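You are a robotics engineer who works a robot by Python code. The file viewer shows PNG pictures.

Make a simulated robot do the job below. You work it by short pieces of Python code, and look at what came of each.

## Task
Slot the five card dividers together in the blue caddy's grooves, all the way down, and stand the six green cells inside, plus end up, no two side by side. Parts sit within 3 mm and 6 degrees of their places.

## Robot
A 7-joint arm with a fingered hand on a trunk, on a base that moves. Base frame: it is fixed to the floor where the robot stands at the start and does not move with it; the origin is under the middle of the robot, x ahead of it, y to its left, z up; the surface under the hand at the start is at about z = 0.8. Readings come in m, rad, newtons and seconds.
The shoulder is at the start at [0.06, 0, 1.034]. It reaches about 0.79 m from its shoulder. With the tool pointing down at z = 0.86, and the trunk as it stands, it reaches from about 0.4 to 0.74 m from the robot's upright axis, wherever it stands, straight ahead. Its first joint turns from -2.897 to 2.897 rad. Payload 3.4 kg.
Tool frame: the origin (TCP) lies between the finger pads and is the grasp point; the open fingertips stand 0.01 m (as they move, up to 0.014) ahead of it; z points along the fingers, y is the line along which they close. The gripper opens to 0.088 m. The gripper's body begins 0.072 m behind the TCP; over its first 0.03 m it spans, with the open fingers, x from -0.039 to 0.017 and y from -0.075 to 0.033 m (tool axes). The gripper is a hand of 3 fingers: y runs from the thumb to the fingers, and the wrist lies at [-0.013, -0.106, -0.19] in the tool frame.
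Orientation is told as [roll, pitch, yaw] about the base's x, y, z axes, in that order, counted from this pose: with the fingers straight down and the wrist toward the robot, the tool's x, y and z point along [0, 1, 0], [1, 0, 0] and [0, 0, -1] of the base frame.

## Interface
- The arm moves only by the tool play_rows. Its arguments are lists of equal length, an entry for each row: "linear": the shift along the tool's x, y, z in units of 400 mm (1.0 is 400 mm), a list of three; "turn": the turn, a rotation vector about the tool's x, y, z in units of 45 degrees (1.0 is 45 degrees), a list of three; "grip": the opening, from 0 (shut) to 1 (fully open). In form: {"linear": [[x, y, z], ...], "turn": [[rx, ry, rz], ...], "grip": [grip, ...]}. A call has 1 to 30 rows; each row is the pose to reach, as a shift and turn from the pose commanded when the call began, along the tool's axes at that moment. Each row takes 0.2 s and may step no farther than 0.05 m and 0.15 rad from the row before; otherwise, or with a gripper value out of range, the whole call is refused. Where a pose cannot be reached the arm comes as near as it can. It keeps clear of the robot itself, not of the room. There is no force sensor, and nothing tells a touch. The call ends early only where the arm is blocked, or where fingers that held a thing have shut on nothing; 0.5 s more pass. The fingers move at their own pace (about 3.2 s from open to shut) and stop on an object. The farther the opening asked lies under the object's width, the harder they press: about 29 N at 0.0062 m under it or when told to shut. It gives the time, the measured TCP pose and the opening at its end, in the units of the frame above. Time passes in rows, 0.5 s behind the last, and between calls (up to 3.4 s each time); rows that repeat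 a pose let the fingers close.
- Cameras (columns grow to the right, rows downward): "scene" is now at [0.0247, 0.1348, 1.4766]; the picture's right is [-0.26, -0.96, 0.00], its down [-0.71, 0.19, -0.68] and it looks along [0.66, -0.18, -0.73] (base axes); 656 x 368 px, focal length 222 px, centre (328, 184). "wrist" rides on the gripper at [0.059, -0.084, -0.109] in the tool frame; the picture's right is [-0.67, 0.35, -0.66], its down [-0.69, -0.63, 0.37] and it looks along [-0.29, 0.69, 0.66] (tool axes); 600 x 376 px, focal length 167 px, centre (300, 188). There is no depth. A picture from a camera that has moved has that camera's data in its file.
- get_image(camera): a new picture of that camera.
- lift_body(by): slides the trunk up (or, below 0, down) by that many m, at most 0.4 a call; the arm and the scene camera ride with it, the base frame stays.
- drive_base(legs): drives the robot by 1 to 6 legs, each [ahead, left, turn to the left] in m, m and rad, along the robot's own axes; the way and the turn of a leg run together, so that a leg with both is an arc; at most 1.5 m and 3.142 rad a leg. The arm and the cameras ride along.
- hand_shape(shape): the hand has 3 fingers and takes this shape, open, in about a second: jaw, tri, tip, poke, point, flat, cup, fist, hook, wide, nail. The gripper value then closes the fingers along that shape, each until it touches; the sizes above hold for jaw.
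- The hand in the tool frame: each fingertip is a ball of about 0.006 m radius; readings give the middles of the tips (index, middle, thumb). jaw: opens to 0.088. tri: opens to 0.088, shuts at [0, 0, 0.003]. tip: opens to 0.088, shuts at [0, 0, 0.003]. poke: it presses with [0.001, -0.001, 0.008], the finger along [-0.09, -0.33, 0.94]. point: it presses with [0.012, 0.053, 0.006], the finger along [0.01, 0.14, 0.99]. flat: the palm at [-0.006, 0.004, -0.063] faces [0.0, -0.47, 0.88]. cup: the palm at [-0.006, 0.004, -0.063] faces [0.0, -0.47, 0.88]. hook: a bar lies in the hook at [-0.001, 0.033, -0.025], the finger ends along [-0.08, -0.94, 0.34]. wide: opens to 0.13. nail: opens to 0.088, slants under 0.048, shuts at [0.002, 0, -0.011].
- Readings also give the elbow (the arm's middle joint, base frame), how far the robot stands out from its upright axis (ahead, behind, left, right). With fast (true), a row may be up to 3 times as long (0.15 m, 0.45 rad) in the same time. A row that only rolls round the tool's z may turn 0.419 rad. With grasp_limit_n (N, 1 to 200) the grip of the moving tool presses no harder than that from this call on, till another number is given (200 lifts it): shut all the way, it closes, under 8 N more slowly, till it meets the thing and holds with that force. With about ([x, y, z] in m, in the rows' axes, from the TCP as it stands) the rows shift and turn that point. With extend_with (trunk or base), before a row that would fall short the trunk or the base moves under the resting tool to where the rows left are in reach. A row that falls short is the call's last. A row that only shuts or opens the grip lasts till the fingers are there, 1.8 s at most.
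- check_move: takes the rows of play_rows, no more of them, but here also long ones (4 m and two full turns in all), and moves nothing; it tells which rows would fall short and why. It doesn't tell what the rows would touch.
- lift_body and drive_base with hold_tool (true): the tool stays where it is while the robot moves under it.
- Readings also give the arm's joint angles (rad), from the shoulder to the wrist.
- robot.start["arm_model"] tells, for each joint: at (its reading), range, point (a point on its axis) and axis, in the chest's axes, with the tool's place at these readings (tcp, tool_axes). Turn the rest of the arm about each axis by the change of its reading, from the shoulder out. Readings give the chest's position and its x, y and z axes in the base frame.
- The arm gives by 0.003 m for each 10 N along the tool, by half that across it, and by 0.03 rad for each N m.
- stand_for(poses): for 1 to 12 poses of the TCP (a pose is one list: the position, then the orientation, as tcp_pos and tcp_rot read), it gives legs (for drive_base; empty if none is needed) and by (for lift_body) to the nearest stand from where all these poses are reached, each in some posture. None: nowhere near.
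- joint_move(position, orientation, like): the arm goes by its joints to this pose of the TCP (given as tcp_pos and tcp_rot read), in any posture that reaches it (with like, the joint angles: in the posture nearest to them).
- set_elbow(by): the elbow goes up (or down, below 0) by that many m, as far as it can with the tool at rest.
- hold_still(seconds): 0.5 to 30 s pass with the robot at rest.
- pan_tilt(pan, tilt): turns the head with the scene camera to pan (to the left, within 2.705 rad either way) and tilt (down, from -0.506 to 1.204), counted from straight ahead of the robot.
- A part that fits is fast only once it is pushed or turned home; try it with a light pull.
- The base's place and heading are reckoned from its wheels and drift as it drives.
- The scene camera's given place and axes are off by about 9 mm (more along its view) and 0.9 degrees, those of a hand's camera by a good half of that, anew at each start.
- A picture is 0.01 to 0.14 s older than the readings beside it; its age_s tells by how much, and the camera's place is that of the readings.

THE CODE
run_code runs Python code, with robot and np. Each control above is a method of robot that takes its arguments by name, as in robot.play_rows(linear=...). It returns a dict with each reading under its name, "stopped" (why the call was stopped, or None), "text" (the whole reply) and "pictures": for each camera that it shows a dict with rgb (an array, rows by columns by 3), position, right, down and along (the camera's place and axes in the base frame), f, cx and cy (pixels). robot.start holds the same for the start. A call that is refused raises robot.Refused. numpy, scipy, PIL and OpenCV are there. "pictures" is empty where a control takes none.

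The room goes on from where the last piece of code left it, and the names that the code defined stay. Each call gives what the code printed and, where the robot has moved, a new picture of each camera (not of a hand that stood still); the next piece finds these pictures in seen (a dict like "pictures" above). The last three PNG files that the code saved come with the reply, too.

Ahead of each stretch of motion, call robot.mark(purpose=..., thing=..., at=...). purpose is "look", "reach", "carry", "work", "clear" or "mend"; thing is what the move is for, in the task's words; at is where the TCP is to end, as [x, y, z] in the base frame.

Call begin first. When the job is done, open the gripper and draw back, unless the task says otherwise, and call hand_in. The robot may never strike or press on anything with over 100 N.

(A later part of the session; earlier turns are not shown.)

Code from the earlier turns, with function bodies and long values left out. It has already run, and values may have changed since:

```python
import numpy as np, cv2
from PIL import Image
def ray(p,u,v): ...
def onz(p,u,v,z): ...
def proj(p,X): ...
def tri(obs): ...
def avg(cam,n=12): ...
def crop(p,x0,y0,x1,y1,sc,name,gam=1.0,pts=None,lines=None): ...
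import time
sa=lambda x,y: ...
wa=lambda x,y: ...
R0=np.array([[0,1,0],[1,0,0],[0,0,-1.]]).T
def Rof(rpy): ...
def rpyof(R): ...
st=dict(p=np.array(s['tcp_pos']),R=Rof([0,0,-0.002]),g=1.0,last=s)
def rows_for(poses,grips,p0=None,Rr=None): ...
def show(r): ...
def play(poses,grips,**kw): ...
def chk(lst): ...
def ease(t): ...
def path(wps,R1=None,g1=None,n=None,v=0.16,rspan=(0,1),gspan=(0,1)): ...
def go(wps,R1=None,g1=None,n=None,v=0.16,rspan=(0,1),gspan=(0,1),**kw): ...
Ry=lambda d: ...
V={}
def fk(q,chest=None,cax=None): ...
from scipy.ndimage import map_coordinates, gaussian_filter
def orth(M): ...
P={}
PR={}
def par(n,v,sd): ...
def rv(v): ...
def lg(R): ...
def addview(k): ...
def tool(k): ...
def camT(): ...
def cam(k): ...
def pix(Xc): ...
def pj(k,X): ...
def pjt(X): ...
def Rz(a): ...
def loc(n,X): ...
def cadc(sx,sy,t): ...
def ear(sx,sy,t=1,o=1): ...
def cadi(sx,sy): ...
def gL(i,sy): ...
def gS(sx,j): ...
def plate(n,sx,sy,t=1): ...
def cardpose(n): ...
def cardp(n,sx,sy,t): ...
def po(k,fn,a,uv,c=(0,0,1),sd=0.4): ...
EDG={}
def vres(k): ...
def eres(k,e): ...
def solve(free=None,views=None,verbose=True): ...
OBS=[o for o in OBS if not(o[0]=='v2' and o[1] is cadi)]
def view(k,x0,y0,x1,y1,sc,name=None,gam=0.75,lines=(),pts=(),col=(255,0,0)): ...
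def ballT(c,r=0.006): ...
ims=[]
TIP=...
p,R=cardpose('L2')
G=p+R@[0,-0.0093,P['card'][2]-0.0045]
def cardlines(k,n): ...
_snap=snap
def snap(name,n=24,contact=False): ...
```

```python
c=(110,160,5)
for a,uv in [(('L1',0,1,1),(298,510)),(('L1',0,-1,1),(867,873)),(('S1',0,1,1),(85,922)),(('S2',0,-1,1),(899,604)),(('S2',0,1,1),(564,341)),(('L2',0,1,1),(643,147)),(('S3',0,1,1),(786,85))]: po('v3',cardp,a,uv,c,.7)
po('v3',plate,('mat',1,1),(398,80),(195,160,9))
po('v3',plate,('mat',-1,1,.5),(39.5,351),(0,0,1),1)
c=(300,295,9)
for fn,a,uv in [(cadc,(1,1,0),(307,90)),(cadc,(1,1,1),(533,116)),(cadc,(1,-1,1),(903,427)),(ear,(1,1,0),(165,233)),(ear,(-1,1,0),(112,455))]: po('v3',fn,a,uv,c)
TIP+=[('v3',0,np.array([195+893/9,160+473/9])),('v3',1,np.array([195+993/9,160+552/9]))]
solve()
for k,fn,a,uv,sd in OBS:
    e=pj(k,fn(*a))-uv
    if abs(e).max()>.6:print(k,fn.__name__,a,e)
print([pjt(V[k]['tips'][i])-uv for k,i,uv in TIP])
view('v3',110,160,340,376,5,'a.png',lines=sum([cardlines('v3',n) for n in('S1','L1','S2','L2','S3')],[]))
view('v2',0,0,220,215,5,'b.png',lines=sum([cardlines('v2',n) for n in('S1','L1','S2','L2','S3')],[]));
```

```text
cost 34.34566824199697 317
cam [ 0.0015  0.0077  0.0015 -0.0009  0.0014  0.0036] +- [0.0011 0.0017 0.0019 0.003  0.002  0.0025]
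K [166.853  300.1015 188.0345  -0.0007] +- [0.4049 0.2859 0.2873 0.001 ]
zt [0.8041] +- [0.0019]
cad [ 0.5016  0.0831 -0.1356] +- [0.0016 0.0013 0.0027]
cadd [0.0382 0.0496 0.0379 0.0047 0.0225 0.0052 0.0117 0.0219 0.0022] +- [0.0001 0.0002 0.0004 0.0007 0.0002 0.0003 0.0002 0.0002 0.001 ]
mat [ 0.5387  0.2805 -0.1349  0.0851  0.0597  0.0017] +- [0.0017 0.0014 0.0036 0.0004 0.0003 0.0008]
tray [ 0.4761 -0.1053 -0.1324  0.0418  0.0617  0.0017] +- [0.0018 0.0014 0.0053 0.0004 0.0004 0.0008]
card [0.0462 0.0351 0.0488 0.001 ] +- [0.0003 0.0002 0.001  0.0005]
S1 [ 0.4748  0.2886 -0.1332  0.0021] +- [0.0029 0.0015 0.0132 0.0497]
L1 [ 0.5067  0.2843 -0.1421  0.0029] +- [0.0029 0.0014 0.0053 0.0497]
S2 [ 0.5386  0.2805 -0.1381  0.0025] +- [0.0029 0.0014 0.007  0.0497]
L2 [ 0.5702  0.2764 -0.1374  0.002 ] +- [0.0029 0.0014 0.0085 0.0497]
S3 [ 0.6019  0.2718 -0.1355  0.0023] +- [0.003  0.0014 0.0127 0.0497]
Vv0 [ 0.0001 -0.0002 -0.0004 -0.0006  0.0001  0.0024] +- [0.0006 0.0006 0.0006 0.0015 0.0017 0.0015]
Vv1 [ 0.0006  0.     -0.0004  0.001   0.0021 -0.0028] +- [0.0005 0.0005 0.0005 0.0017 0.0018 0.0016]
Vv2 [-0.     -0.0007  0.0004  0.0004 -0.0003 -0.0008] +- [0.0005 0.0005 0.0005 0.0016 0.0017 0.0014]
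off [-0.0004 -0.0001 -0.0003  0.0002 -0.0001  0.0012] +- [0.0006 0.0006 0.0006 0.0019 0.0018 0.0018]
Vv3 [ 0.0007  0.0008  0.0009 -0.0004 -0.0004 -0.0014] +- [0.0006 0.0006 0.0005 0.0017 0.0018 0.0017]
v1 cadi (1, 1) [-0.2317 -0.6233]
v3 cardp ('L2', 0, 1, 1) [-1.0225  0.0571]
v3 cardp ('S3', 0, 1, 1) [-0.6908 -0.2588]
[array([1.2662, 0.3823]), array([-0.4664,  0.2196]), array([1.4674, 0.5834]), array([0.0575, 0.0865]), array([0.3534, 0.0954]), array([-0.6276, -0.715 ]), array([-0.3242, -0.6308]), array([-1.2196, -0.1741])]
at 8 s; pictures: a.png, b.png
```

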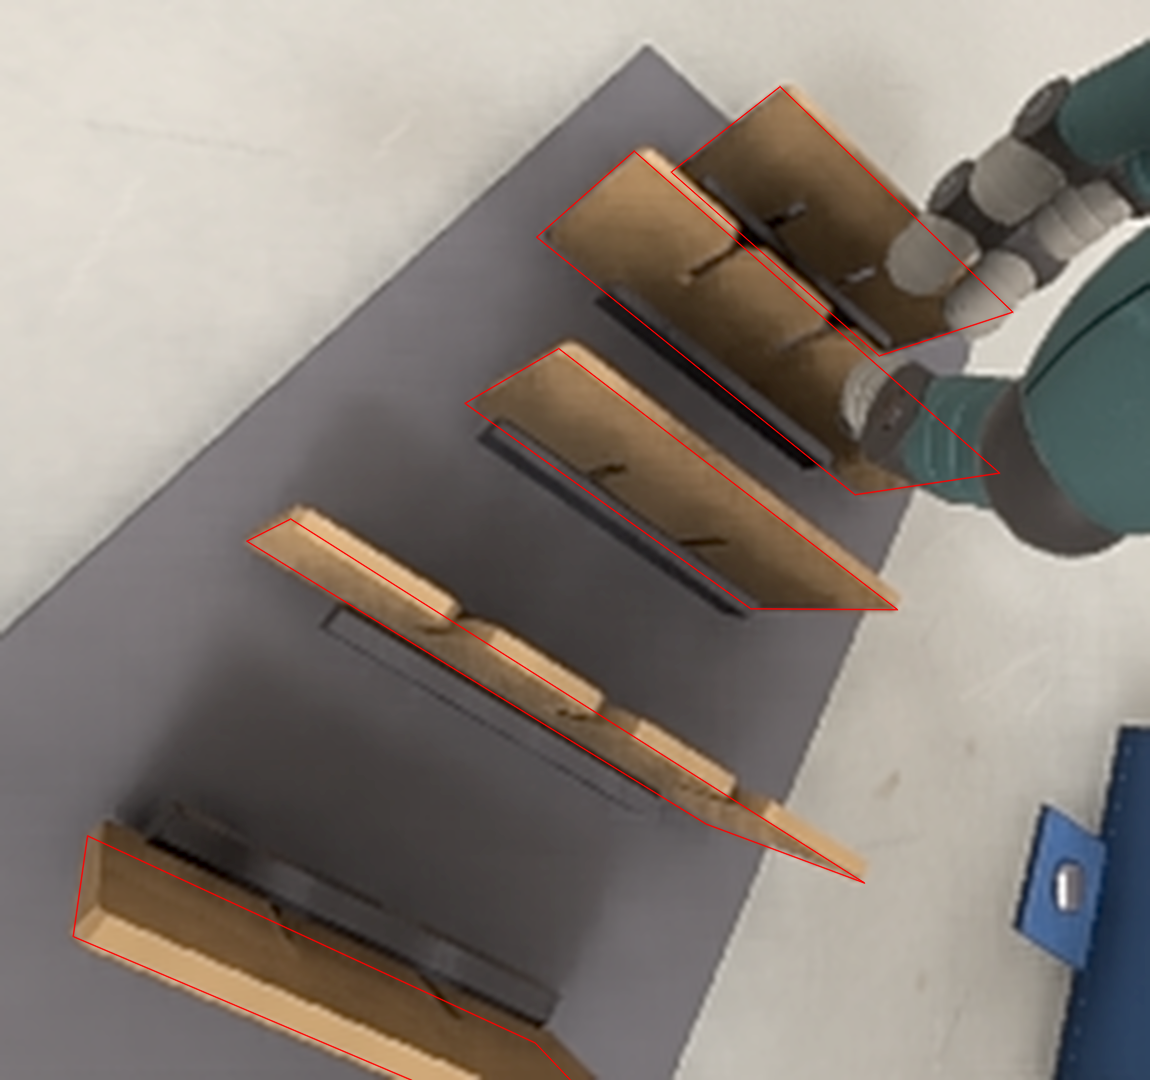

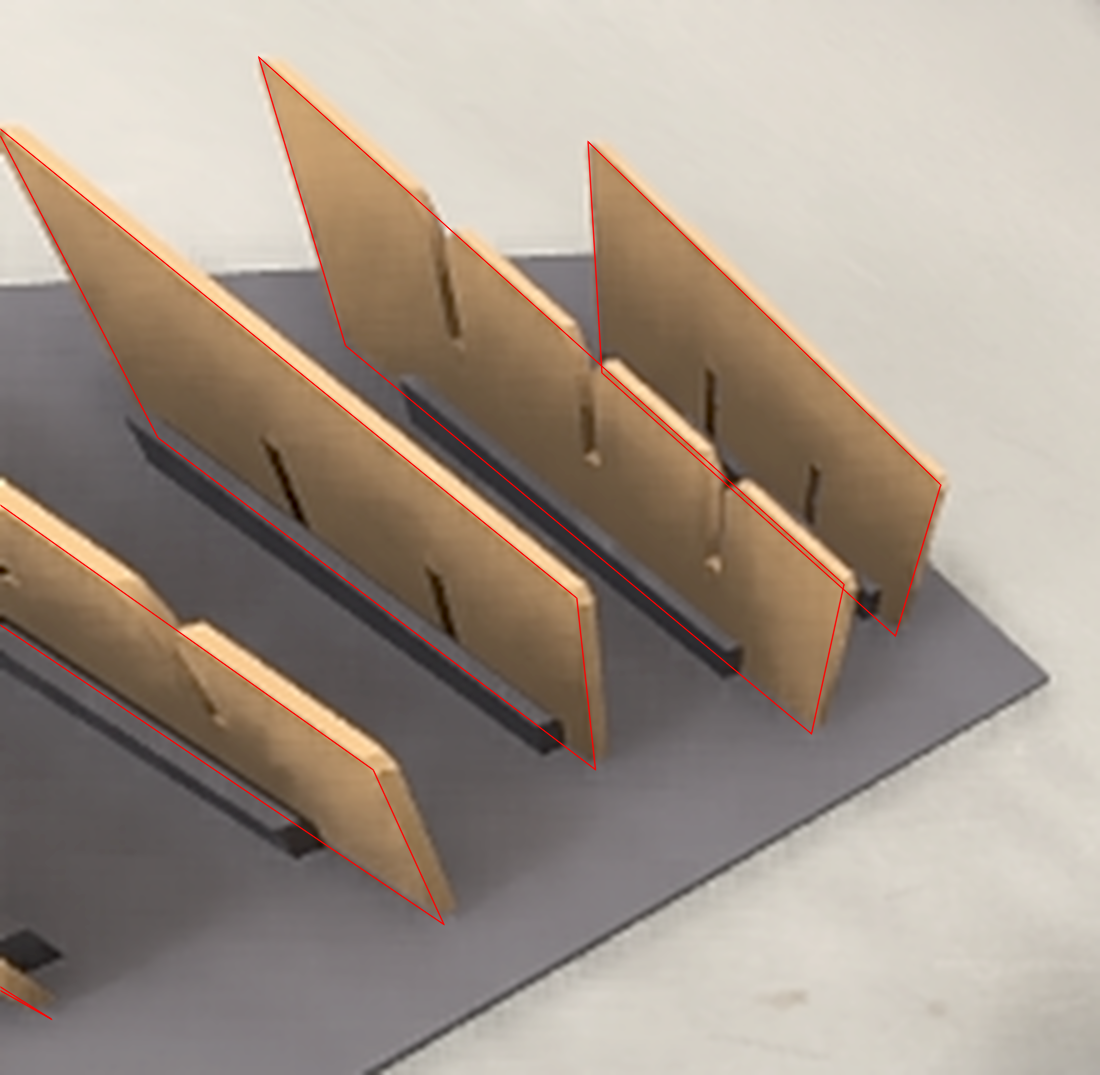

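```python
def edgepts(k,a,b,t0=.1,t1=.9,r=2.0,n=None,dirc=None,minc=10):
    img=V[k]['rgbf'];L=np.linalg.norm(b-a);t=(b-a)/L;nn=np.array([-t[1],t[0]])
    n=n or int(np.clip(L*(t1-t0)/1.5,3,40));s_=np.arange(-r-1,r+1.01,.1);out=[]
    for u in np.linspace(t0,t1,n):
        c=a+(b-a)*u
        if not(3<c[0]<597 and 3<c[1]<373):continue
        pr=0
        for dt in(-.7,0,.7):
            q=c+dt*t+s_[:,None]*nn-.5
            pr=pr+np.stack([map_coordinates(img[...,i],[q[:,1],q[:,0]],order=1) for i in range(3)],1)/3
        d=pr[10:]-pr[:-10];ss=(s_[10:]+s_[:-10])/2
        g=np.linalg.norm(d,axis=1) if dirc is None else np.abs(d@dirc)
        m=abs(ss)<=r;i=np.argmax(g*m)
        if g[i]<minc or abs(ss[i])>r-.05:continue
        w_=np.clip(g-.6*g[i],0,None)*(abs(ss-ss[i])<.9);out.append(c+nn*(w_@ss)/w_.sum())
    return np.array(out)
def eo(k,A,B,t0=.1,t1=.9,r=1.6,dirc=None,sd=.15,minc=10):
    a,b=pj(k,[A[0](*A[1:]),B[0](*B[1:])]);pts=edgepts(k,a,b,t0,t1,r,dirc=dirc,minc=minc)
    key=(k,A[0].__name__,A[1:],B[1:],t0)
    if len(pts)<3: print('none',key);EDG.pop(key,None);return
    t=(b-a)/np.linalg.norm(b-a);nn=np.array([-t[1],t[0]]);x=(pts-a)@t;y=(pts-a)@nn
    m=np.ones(len(x),bool)
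    for it in range(4):
        co=np.polyfit(x[m],y[m],1);e=abs(y-np.polyval(co,x));m=e<=max(.3,2.2*np.median(e))
    xs=np.percentile(x[m],[12,88]);EDG[key]=(A,B,a+xs[:,None]*t+np.polyval(co,xs)[:,None]*nn,sd*(1 if m.sum()>10 else 1.6))
BL=np.array([-.75,-.1,.65])
C_=lambda *a:(cadc,*a);M_=lambda *a:(plate,'mat',*a);T_=lambda *a:(plate,'tray',*a);K_=lambda *a:(cardp,*a);E_=lambda *a:(ear,*a)
for k in('v0','v1'):
    eo(k,C_(-1,1,1),C_(1,1,1));eo(k,C_(1,1,1),C_(1,-1,1));eo(k,C_(-1,1,0),C_(-1,-1,0));eo(k,C_(-1,1,0),C_(-1,1,1));eo(k,C_(-1,-1,0),C_(1,-1,0),.04,.3);eo(k,C_(1,-1,0),C_(1,-1,1),.15,.85)
    eo(k,M_(-1,-1,0),M_(1,-1,0),.05,.95);eo(k,M_(1,-1,1),M_(1,1,1),.03,.3)
    eo(k,(cadi,1,1),(cadi,1,-1),.05,.8,sd=.3,minc=4);eo(k,(cadi,1,1),(cadi,-1,1),.05,.8,sd=.3,minc=4)
k='v2'
eo(k,C_(1,1,1),C_(1,-1,1),.04,.45);eo(k,C_(-1,-1,1),C_(1,-1,1),.04,.65);eo(k,C_(-1,1,0),C_(-1,-1,0));eo(k,C_(-1,1,0),C_(1,1,0),.03,.3);eo(k,C_(-1,1,0),C_(1,1,0),.72,.97);eo(k,C_(1,1,0),C_(1,1,1));eo(k,C_(-1,-1,0),C_(-1,-1,1))
eo(k,M_(-1,-1,0),M_(1,-1,0),.05,.95);eo(k,M_(1,-1,1),M_(1,1,1),.03,.25);eo(k,(cadi,1,1),(cadi,1,-1),.12,.6,sd=.3,minc=4);eo(k,(cadi,-1,-1),(cadi,1,-1),.2,.8,sd=.3,minc=4)
k='v3'
eo(k,C_(1,1,0),C_(1,1,1));eo(k,C_(1,1,1),C_(1,-1,1));eo(k,C_(1,1,0),C_(-1,1,0),.03,.28)
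eo(k,M_(-1,1,0),M_(1,1,0),.05,.95);eo(k,M_(1,1,1),M_(1,-1,1),.02,.2);eo(k,M_(-1,1,1),M_(-1,-1,1),.03,.3);eo(k,M_(-1,-1,1),M_(1,-1,1),.12,.25);eo(k,M_(-1,-1,1),M_(1,-1,1),.4,.52)
RD=np.array([.75,.1,-.65])
for n in('S3','L2','S2'):
    eo('v2',K_(n,-1,1,0),K_(n,-1,1,1),.45,.92,dirc=RD,sd=.25)
    eo('v3',K_(n,1,1,0),K_(n,1,1,1),.45,.92,dirc=RD,sd=.25)
for n in('S3','L2','S2','L1'): eo('v2',K_(n,1,-1,0),K_(n,1,-1,1),.45,.9,dirc=RD,sd=.25)
eo('v2',K_('S3',1,1,1),K_('S3',1,-1,1),dirc=RD,sd=.25);eo('v2',K_('S2',1,1,1),K_('S2',1,-1,1),dirc=RD,sd=.25);eo('v2',K_('L2',1,1,1),K_('L2',1,-1,1),.03,.2,dirc=RD,sd=.25);eo('v2',K_('L1',1,1,1),K_('L1',1,-1,1),.8,.97,dirc=RD,sd=.25)
eo('v3',K_('S2',1,1,1),K_('S2',1,-1,1),dirc=RD,sd=.25);eo('v3',K_('S3',1,1,1),K_('S3',1,-1,1),.05,.5,dirc=RD,sd=.25);eo('v3',K_('S1',-1,1,1),K_('S1',-1,-1,1),.05,.5,dirc=RD,sd=.25);eo('v3',K_('S1',1,1,1),K_('S1',1,-1,1),.05,.6,sd=.25)
for t0 in(.03,.3,.55,.8): eo('v3',K_('L1',1,1,1),K_('L1',1,-1,1),t0,t0+.15,dirc=RD,sd=.25)
for t0 in(.03,.3): eo('v3',K_('L2',1,1,1),K_('L2',1,-1,1),t0,t0+.15,dirc=RD,sd=.25)
eo('v3',K_('S2',-1,-1,0),K_('S2',-1,-1,1),.45,.92,dirc=RD,sd=.25)
eo('v3',K_('L2',-1,1,0),K_('L2',-1,-1,0),.04,.18,dirc=RD,sd=.25)
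for n in('L1','L2'):eo('v2',K_(n,-1,1,0),K_(n,-1,-1,0),.85,.97,dirc=RD,sd=.25)
t=time.time();solve();print(time.time()-t)
def eres_show(views=None,th=.35):
    for k,e in EDG.items():
        if views and k[0] not in views:continue
        x=eres(k[0],e)*e[3]
        if abs(x).max()>th:print(k,np.round(x,2))
eres_show()
```

```text
none ('v3', 'plate', ('mat', -1, -1, 1), ('mat', 1, -1, 1), 0.12)
none ('v3', 'cardp', ('S3', 1, 1, 0), ('S3', 1, 1, 1), 0.45)
none ('v2', 'cardp', ('S3', 1, -1, 0), ('S3', 1, -1, 1), 0.45)
none ('v3', 'cardp', ('L2', -1, 1, 0), ('L2', -1, -1, 0), 0.04)
cost 79.45875800343464 443
cam [ 0.0016  0.008   0.0017 -0.0003  0.0016  0.004 ] +- [0.0011 0.0017 0.0019 0.0022 0.0016 0.0023]
K [166.5779 299.9411 187.9371  -0.0004] +- [0.338  0.2559 0.2765 0.0007]
zt [0.804] +- [0.0019]
cad [ 0.5016  0.0831 -0.1364] +- [0.0016 0.0013 0.0023]
cadd [0.0382 0.0497 0.0379 0.0046 0.0225 0.0054 0.0117 0.0217 0.0022] +- [0.0001 0.0001 0.0002 0.0005 0.0003 0.0002 0.0002 0.0002 0.0008]
mat [ 0.5384  0.2803 -0.1364  0.0849  0.06    0.003 ] +- [0.0016 0.0014 0.0026 0.0002 0.0002 0.0004]
tray [ 0.476  -0.1053 -0.131   0.0418  0.0617  0.0018] +- [0.0017 0.0013 0.0051 0.0004 0.0004 0.0008]
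card [0.0461 0.0349 0.0479 0.0011] +- [0.0002 0.0002 0.0003 0.    ]
S1 [ 0.4748  0.2887 -0.1353  0.0045] +- [0.0029 0.0014 0.0038 0.0495]
L1 [ 0.5067  0.2844 -0.1372  0.0035] +- [0.0016 0.0014 0.0027 0.0041]
S2 [ 0.5381  0.2804 -0.1338  0.0167] +- [0.0017 0.0014 0.0036 0.0095]
L2 [ 0.5707  0.276  -0.1353  0.0012] +- [0.0016 0.0014 0.0049 0.0091]
S3 [ 0.6013  0.2718 -0.1393  0.03  ] +- [0.0019 0.0014 0.0076 0.0202]
Vv0 [ 0.0001 -0.0002 -0.0002 -0.0011 -0.0005  0.0028] +- [0.0006 0.0006 0.0006 0.0014 0.0015 0.0014]
Vv1 [ 0.0007  0.0001 -0.0007  0.0017  0.0022 -0.0026] +- [0.0005 0.0004 0.0005 0.0014 0.0015 0.0013]
Vv2 [-0.0002 -0.0007  0.0004  0.0007 -0.0001 -0.0013] +- [0.0004 0.0004 0.0004 0.0014 0.0015 0.0012]
off [-0.0004 -0.0001 -0.0002  0.0002 -0.0001  0.0012] +- [0.0006 0.0006 0.0006 0.0019 0.0018 0.0018]
Vv3 [ 0.0008  0.0007  0.0009 -0.0008 -0.0001 -0.0014] +- [0.0006 0.0006 0.0005 0.0015 0.0016 0.0014]
6.874819278717041
('v2', 'cadc', (-1, 1, 0), (-1, -1, 0), 0.1) [-0.81 -0.75]
('v2', 'cadc', (-1, -1, 0), (-1, -1, 1), 0.1) [0.46 0.4 ]
('v2', 'cardp', ('S3', -1, 1, 0), ('S3', -1, 1, 1), 0.45) [-0.17  0.43]
('v2', 'cardp', ('S2', -1, 1, 0), ('S2', -1, 1, 1), 0.45) [-0.25  0.43]
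('v3', 'cardp', ('S2', -1, -1, 0), ('S2', -1, -1, 1), 0.45) [ 0.1 -0.8]
at 8 s; pictures: none, as the robot has not moved
```

```python
EDG.pop(('v2','cadc',(-1,1,0),(-1,-1,0),0.1))
for n in('S1','L1','S2','L2','S3'):PR[n][1][3]=.006
solve(verbose=False)
def tocmd(p,R): return p-P['off'][:3], rv(-P['off'][3:])@R
p,R=cardpose('L2');G,RG=tocmd(p+R@[0,-0.0093,P['card'][2]-0.0055],Rof([0,0,P['mat'][2]]));print(G)
robot.mark(purpose='reach',thing='far long card divider',at=G.tolist())
po_,gr=path([G+[0,0,.014],G],RG,n=4)
r=play(po_+[po_[-1]],gr+[0],grasp_limit_n=18)
w=snap('v4',contact=True)
view('v4',110,130,340,376,5,'a.png',lines=sum([cardlines('v4',n) for n in('S1','L1','S2','L2','S3')],[]));
```

```text
[0.5698 0.2668 0.8495]
stopped None t 10.5 pos [0.571, 0.2663, 0.848] rot [0.0, 0.0, -0.13] w 0.0
  cmd [0.5698 0.2668 0.8495] [-0.0002  0.0001 -0.1352] err mm [ 1.2 -0.5 -1.5] q [-0.691, 0.812, -0.155, 1.386, -0.627, 0.541, 1.22]
  tips [[0.0035, 0.0021, 0.0029], [-0.0096, 0.0033, 0.0026], [-0.0006, -0.006, 0.0022]] chest [-0.0008, 0.001, 1.0354] base [-0.0036, -0.005, -0.002]
cam in tool [ 0.0572 -0.0829 -0.1091] [-0.6699  0.3483 -0.6557] [-0.2857  0.6942  0.6606]
at 11 s; pictures: scene, wrist, a.png
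```

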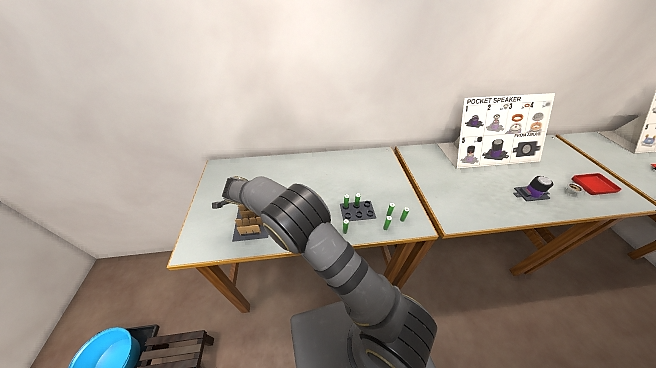

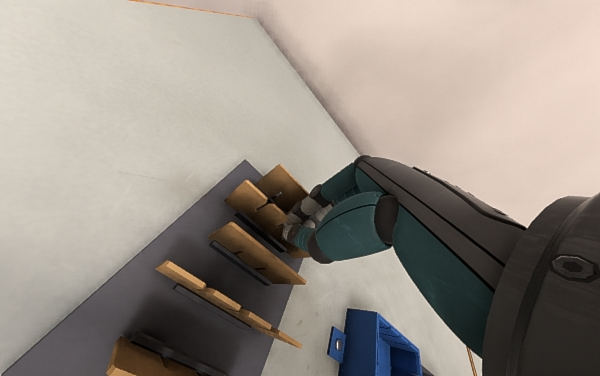

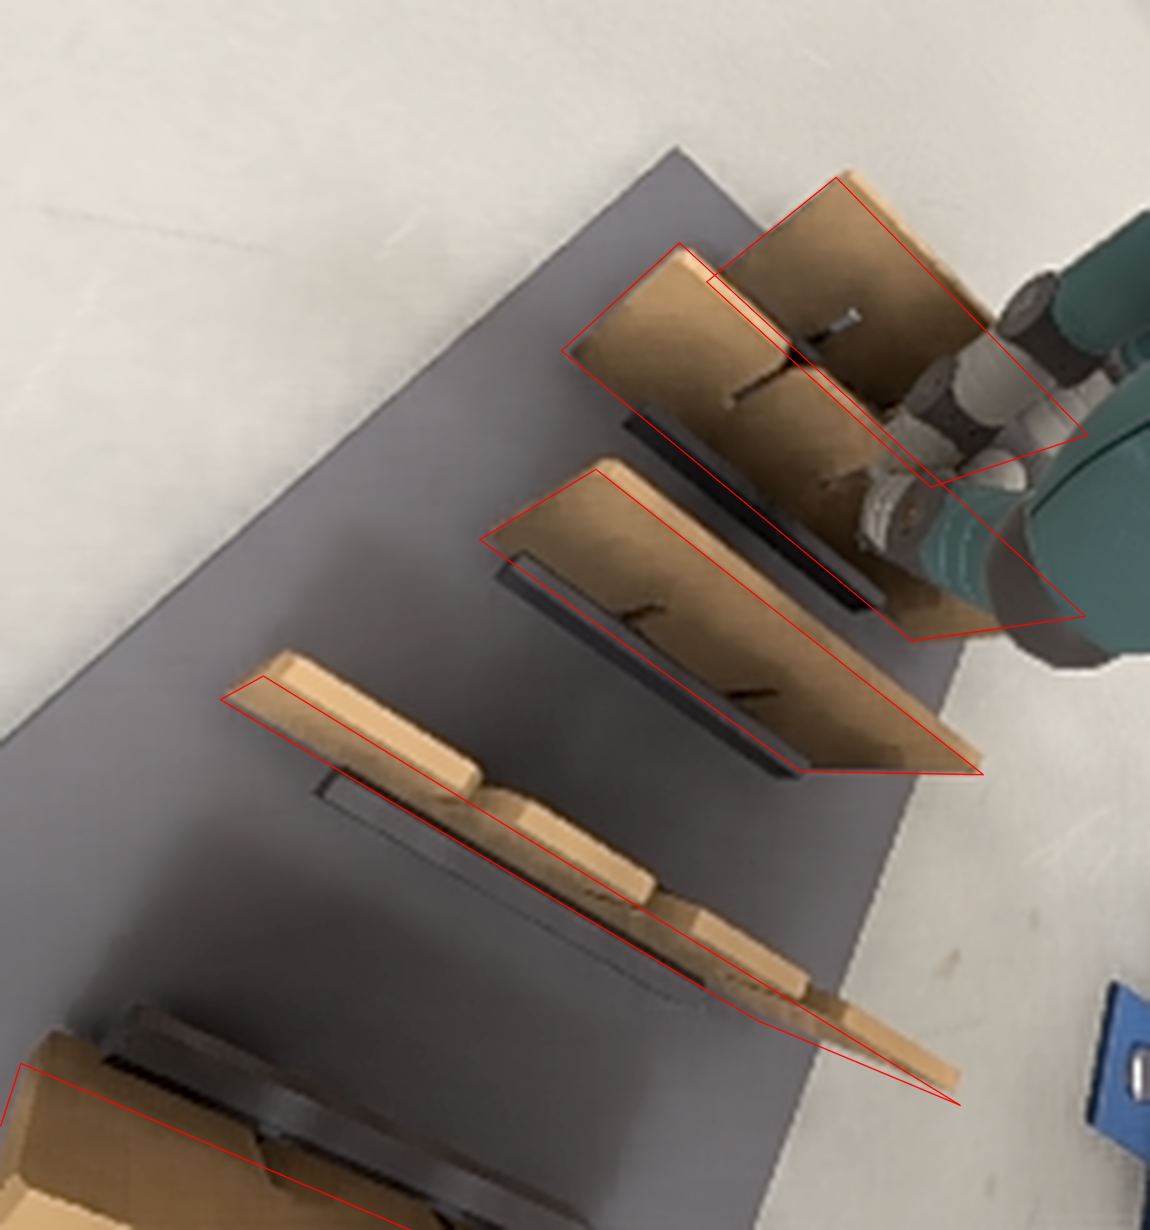

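```python
c=(110,130,5)
po('v4',plate,('mat',1,1),(677,146),c)
for a,uv in [(('L1',0,1,1),(283,658)),(('L1',0,-1,1),(960,1084)),(('S2',0,-1,1),(984,764)),(('S2',0,1,1),(604,457)),(('S1',0,1,1),(10,1185)),(('S3',0,1,1),(847,170))]: po('v4',cardp,a,uv,c,.7)
po('v4',ear,(1,1,0),(1111,981),c);po('v4',ear,(-1,1,0),(1086,1122),c)
solve(['Vv4'],['v4'])
k='v4'
eo(k,C_(1,1,0),C_(1,1,1));eo(k,C_(1,1,1),C_(1,-1,1));eo(k,M_(-1,1,0),M_(1,1,0),.15,.95);eo(k,M_(1,1,1),M_(1,-1,1),.02,.2)
solve(['Vv4'],['v4']);print(tool('v4')[0],rpyof(tool('v4')[1]))
view('v4',260,180,350,270,12,'a.png',gam=.65)
view('v4',210,160,350,280,9,'b.png',gam=.65,lines=cardlines('v4','L2')+[ballT(c) for c in V['v4']['tips']]);
print(st['last']['text'])
```

```text
cost 17.01624432506435 52
Vv4 [-0.0007  0.0001  0.001   0.0015  0.001   0.0013] +- [0.0001 0.0002 0.0003 0.0017 0.0019 0.0013]
cost 19.55589774397215 60
Vv4 [-0.0007 -0.0001  0.0012  0.001  -0.0004  0.0005] +- [0.0001 0.0001 0.0002 0.0013 0.0015 0.0007]
[0.5703 0.2662 0.8492] [ 0.001  -0.0003 -0.1295]
time_s: 10.5
tcp_pos: [0.571, 0.2663, 0.848]
tcp_rot: [0.0, 0.0, -0.13]
width: 0.0
shape: jaw
fingertips: [[0.0035, 0.0021, 0.0029], [-0.0096, 0.0033, 0.0026], [-0.0006, -0.006, 0.0022]]
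joint angles: [-0.691, 0.812, -0.155, 1.386, -0.627, 0.541, 1.22]
elbow: [0.2271, 0.1317, 1.1874]
joints allow a turn about the tool's z of: [0.873, -1.92]
trunk travel left (down, up): [-0.507, 0.083]
robot x, y, heading: [-0.0036, -0.005, -0.002]
stands out: [0.609, 0.245, 0.357, 0.237]
chest position: [-0.0008, 0.001, 1.0354]
chest axes: [[1.0, 0.0, 0.0], [0.0, 1.0, -0.0005], [0.0, 0.0005, 1.0]]
head pan, tilt: [-0.267, 0.822]
at 11 s; pictures: a.png, b.png
```

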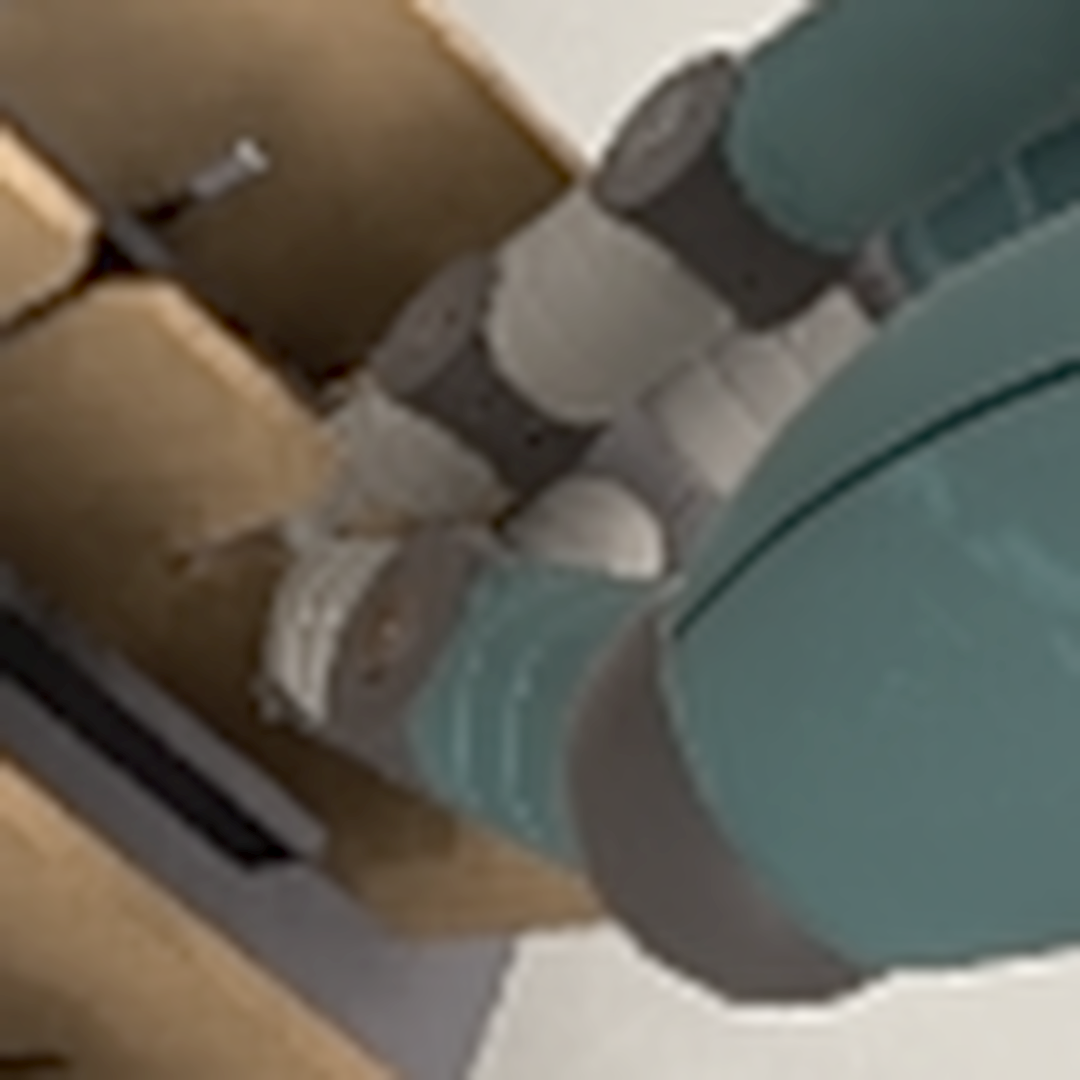

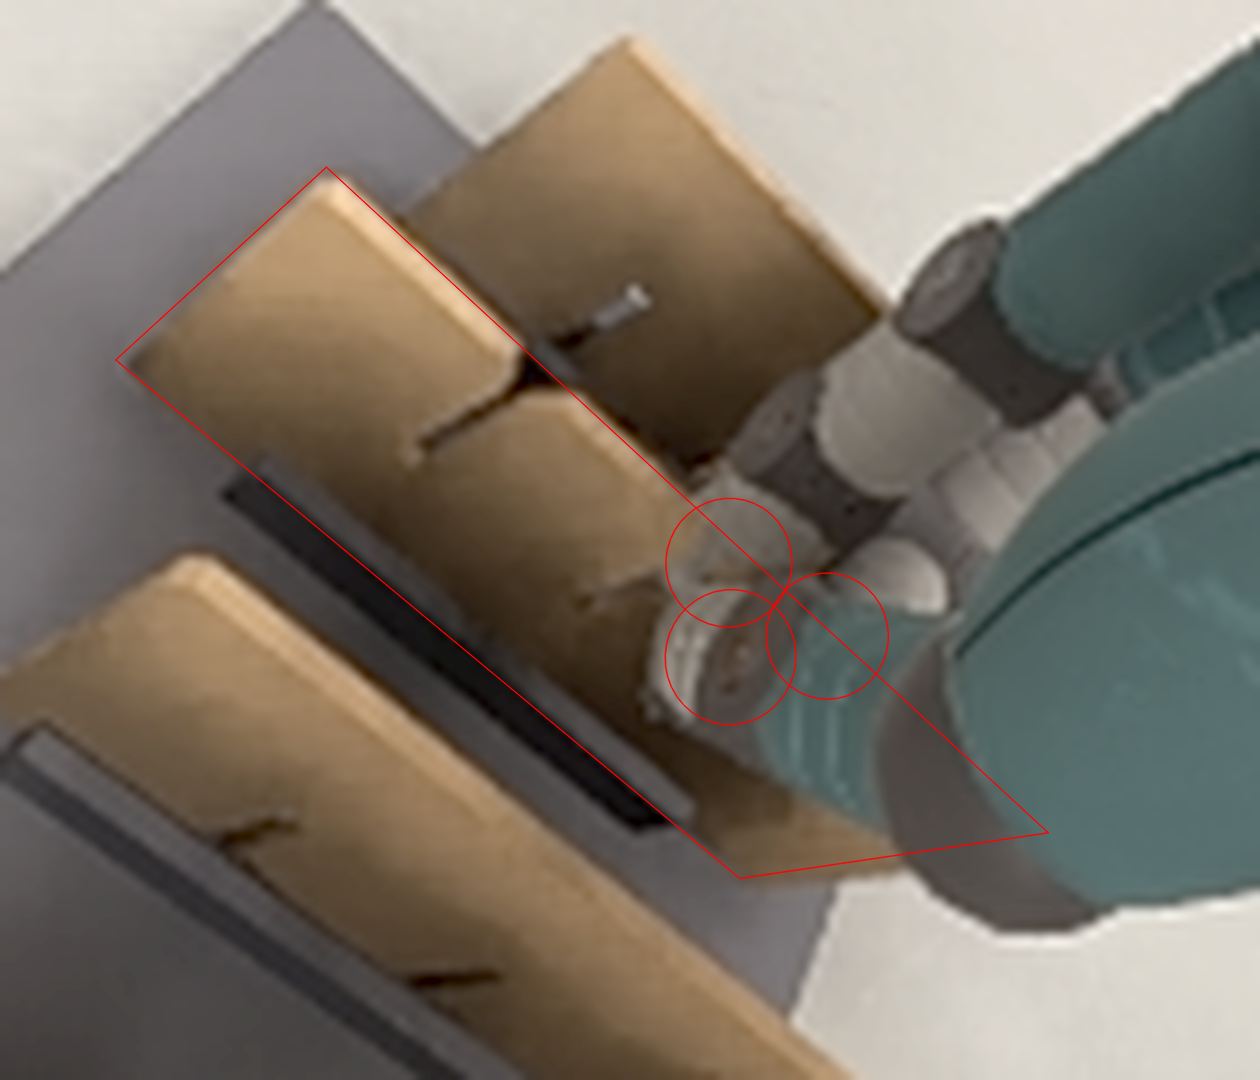

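```python
def slotL(i): return loc('cad',[i*P['cadd'][4]/2,0,P['cadd'][3]]),Rz(P['cad'][2])
def slotS(j): return loc('cad',[0,j*P['cadd'][4],P['cadd'][3]]),Rz(P['cad'][2]+np.pi/2)
ps,Rs=slotL(1);T=ps+Rs@[0.001,-0.0093,0.0425];print(T)
robot.mark(purpose='carry',thing='far long card divider',at=T.tolist())
p0=st['p'];H,RH=tocmd(T+[0,0,0.0333+0.011],Rof([0,0,P['cad'][2]]))
r=go([p0+[0,0,0.018],p0+[-0.003,-0.02,0.052],H+[0.012,0.04,0.014],H],RH,n=13)
w=snap('v5')
view('v5',180,150,350,330,7,'a.png',gam=.65);
```

```text
[0.5127 0.0721 0.8511]
stopped None t 13.6 pos [0.5136, 0.0725, 0.895] rot [0.0, 0.0, -0.13] w 0.0
  cmd [0.5131 0.0722 0.8956] [-0.0002  0.0001 -0.1361] err mm [ 0.5  0.3 -0.6] q [-0.417, 0.295, -0.227, 2.047, -0.639, 0.241, 0.93]
  tips [[0.0035, 0.0021, 0.0029], [-0.0084, 0.004, 0.0035], [0.0001, -0.0055, 0.0011]] chest [-0.0009, 0.0007, 1.0354] base [-0.0036, -0.005, -0.002]
cam in tool [ 0.0582 -0.0842 -0.1107] [-0.6702  0.3478 -0.6556] [-0.2849  0.6951  0.66  ]
at 14 s; pictures: scene, wrist, a.png
```

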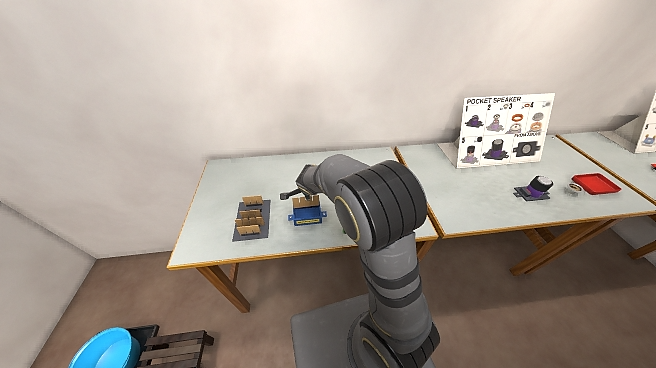

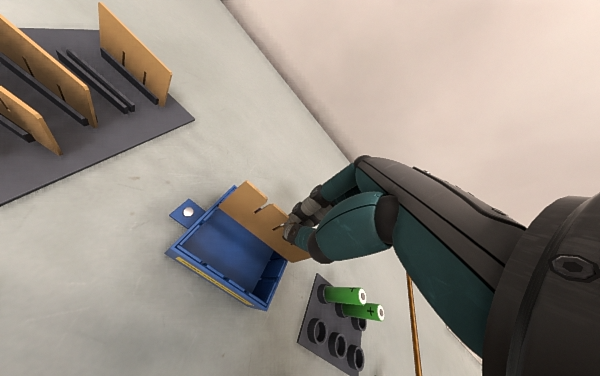

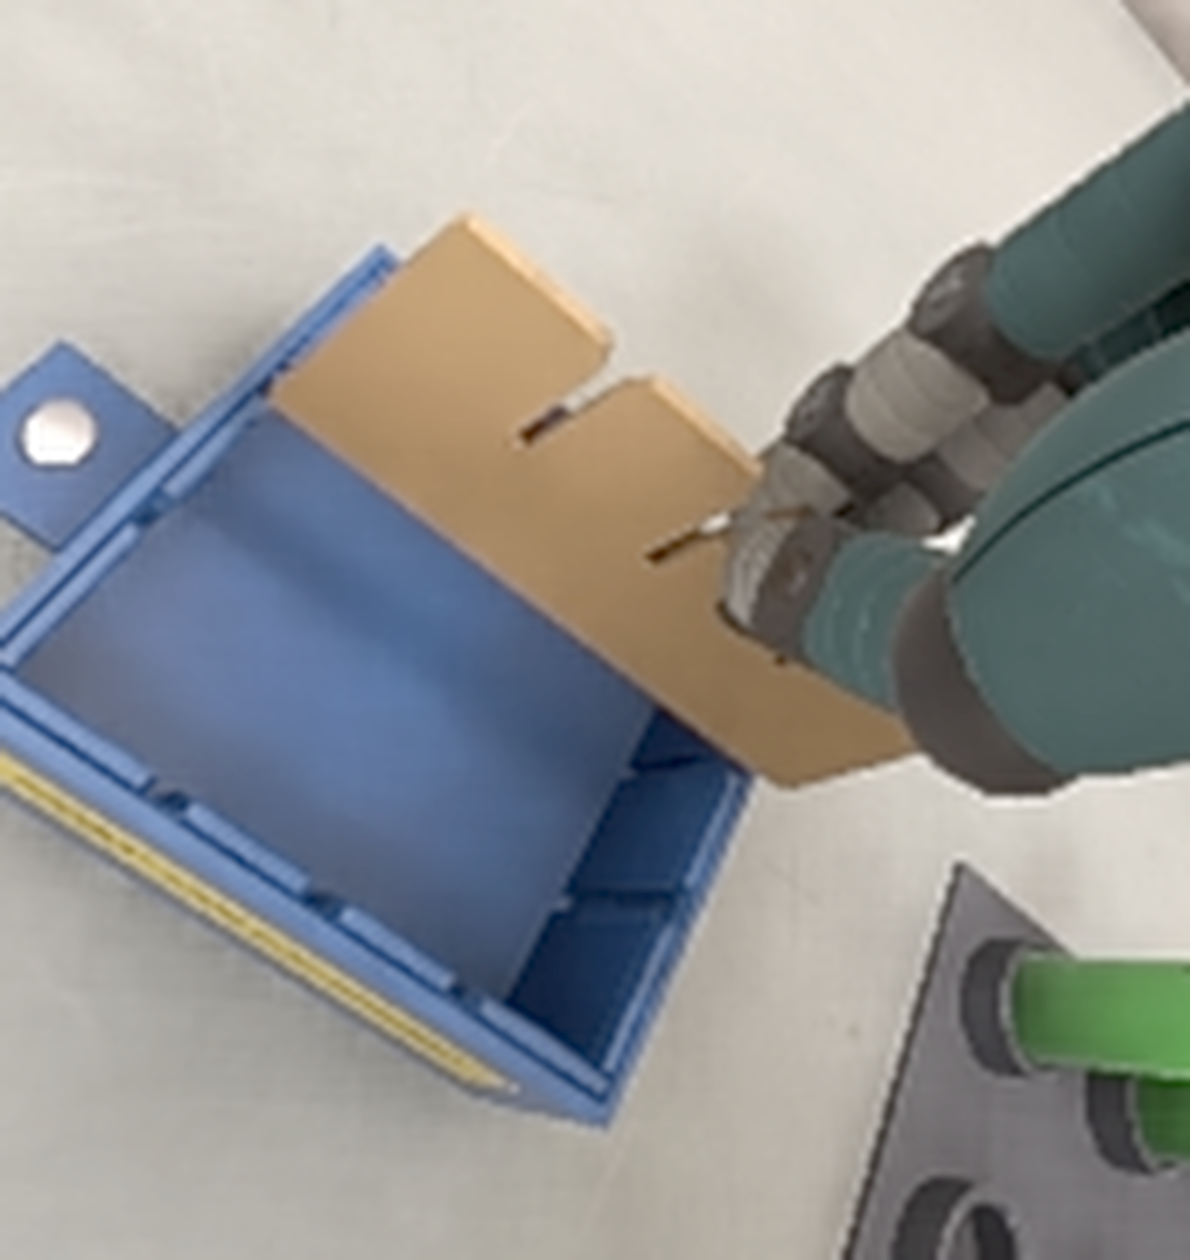

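```python
def heldT(k):
    h=P['h'+k];R=R0@rv(h[3:]);return np.array([0,h[0],0.003])-R@[0,h[1],h[2]],R
def heldW(k):
    p,R=tool(k);a,B=heldT(k);return p+R@a,R@B
def hp(k,sx,y,z): p,R=heldW(k);return p+R@[sx*P['card'][3],y,z]
def hc(k,n,sx,sy,t): d=P['card'];return hp(k,sx,sy*d[0 if n=='L' else 1],t*d[2])
def rect(k,p,R,x,hw,sc=12,z0=-.006,z1=.054,gam=.7):
    ys=np.arange(hw,-hw,-.001/sc);zs=np.arange(z1,z0,-.001/sc)
    Y,Z=np.meshgrid(ys,zs);uv=pj(k,p+np.stack([x+0*Y,Y,Z],-1)@R.T).astype(np.float32)-.5
    im=cv2.remap(V[k]['rgb'],uv[...,0],uv[...,1],cv2.INTER_CUBIC);return np.ascontiguousarray((255*(im/255.)**gam).astype(np.uint8))
k='v5';c=(180,150,7)
for fn,a,uv in [(cadc,(1,1,1),(384,244)),(cadc,(-1,-1,1),(607,1130)),(ear,(1,1),(62,339)),(gL,(1,-1),(622,775)),(gL,(-1,-1),(555,906)),(plate,('tray',1,1),(958,860))]: po(k,fn,a,uv,c)
solve(['V'+k],[k],False)
def cadedges(k):
    eo(k,C_(-1,-1,1),C_(1,-1,1),.04,.6);eo(k,C_(-1,1,0),C_(1,1,0),.03,.3);eo(k,C_(-1,1,0),C_(-1,-1,0),.02,.2);eo(k,E_(-1,1,0),E_(1,1,0));eo(k,E_(1,1,1),E_(1,1,1,0));eo(k,E_(-1,1,0),E_(-1,1,0,0))
    eo(k,M_(-1,-1,0),M_(1,-1,0),.05,.95);eo(k,M_(1,-1,1),M_(1,1,1),.03,.25)
cadedges(k)
par('h'+k,[-.0013,-.0093,.0395,0,0,0],[.001,.002,.002,.05,.1,.05])
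po(k,hc,(k,'L',0,1,1),(466,214),c,1.5);po(k,hc,(k,'L',-1,1,0),(262,397),c,1.5);po(k,hc,(k,'L',-1,-1,0),(782,796),c,1.5)
solve(['V'+k,'h'+k],[k])
H_=lambda *a:(hc,*a)
def heldedges(k):
    eo(k,H_(k,'L',-1,1,0),H_(k,'L',-1,-1,0),.05,.9,dirc=RD)
    eo(k,H_(k,'L',1,1,1),H_(k,'L',1,-1,1),.03,.19,dirc=RD);eo(k,H_(k,'L',1,1,1),H_(k,'L',1,-1,1),.31,.44,dirc=RD)
    eo(k,H_(k,'L',1,1,0),H_(k,'L',1,1,1),.3,.92,dirc=RD);eo(k,H_(k,'L',-1,-1,0),H_(k,'L',-1,-1,1),.25,.6,dirc=RD)
heldedges(k);solve(['V'+k,'h'+k],[k]);eres_show([k],.25)
Image.fromarray(np.vstack([rect(k,*heldW(k),-.0011,.052),rect('v2',*cardpose('L2'),-.0011,.052)])).save('a.png')
Image.fromarray(np.vstack([rect('v5',*cardpose('S3'),-.0011,.052),rect('v2',*cardpose('S2'),-.0011,.052)])).save('b.png')
```

```text
cost 33.55526274963272 80
Vv5 [ 0.0002  0.0002  0.0013  0.0005  0.0012 -0.0007] +- [0.0002 0.0002 0.0002 0.0014 0.0014 0.001 ]
hv5 [-0.0018 -0.0087  0.0401 -0.0118  0.1349  0.0188] +- [0.0009 0.0008 0.0014 0.0216 0.0327 0.023 ]
none ('v5', 'hc', ('v5', 'L', -1, -1, 0), ('v5', 'L', -1, -1, 1), 0.25)
cost 37.8051612960127 88
Vv5 [ 0.0002  0.0002  0.0013  0.0005  0.0012 -0.0007] +- [0.0002 0.0002 0.0002 0.0014 0.0014 0.001 ]
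hv5 [-0.0024 -0.0085  0.0399  0.0293  0.1247  0.0425] +- [0.0009 0.0001 0.0012 0.0083 0.0084 0.0058]
('v5', 'ear', (-1, 1, 0), (1, 1, 0), 0.1) [-0.48 -0.43]
('v5', 'ear', (1, 1, 1), (1, 1, 1, 0), 0.1) [-0.4  -0.32]
('v5', 'ear', (-1, 1, 0), (-1, 1, 0, 0), 0.1) [0.34 0.36]
('v5', 'hc', ('v5', 'L', 1, 1, 1), ('v5', 'L', 1, -1, 1), 0.31) [-0.07 -0.26]
at 14 s; pictures: a.png, b.png
```

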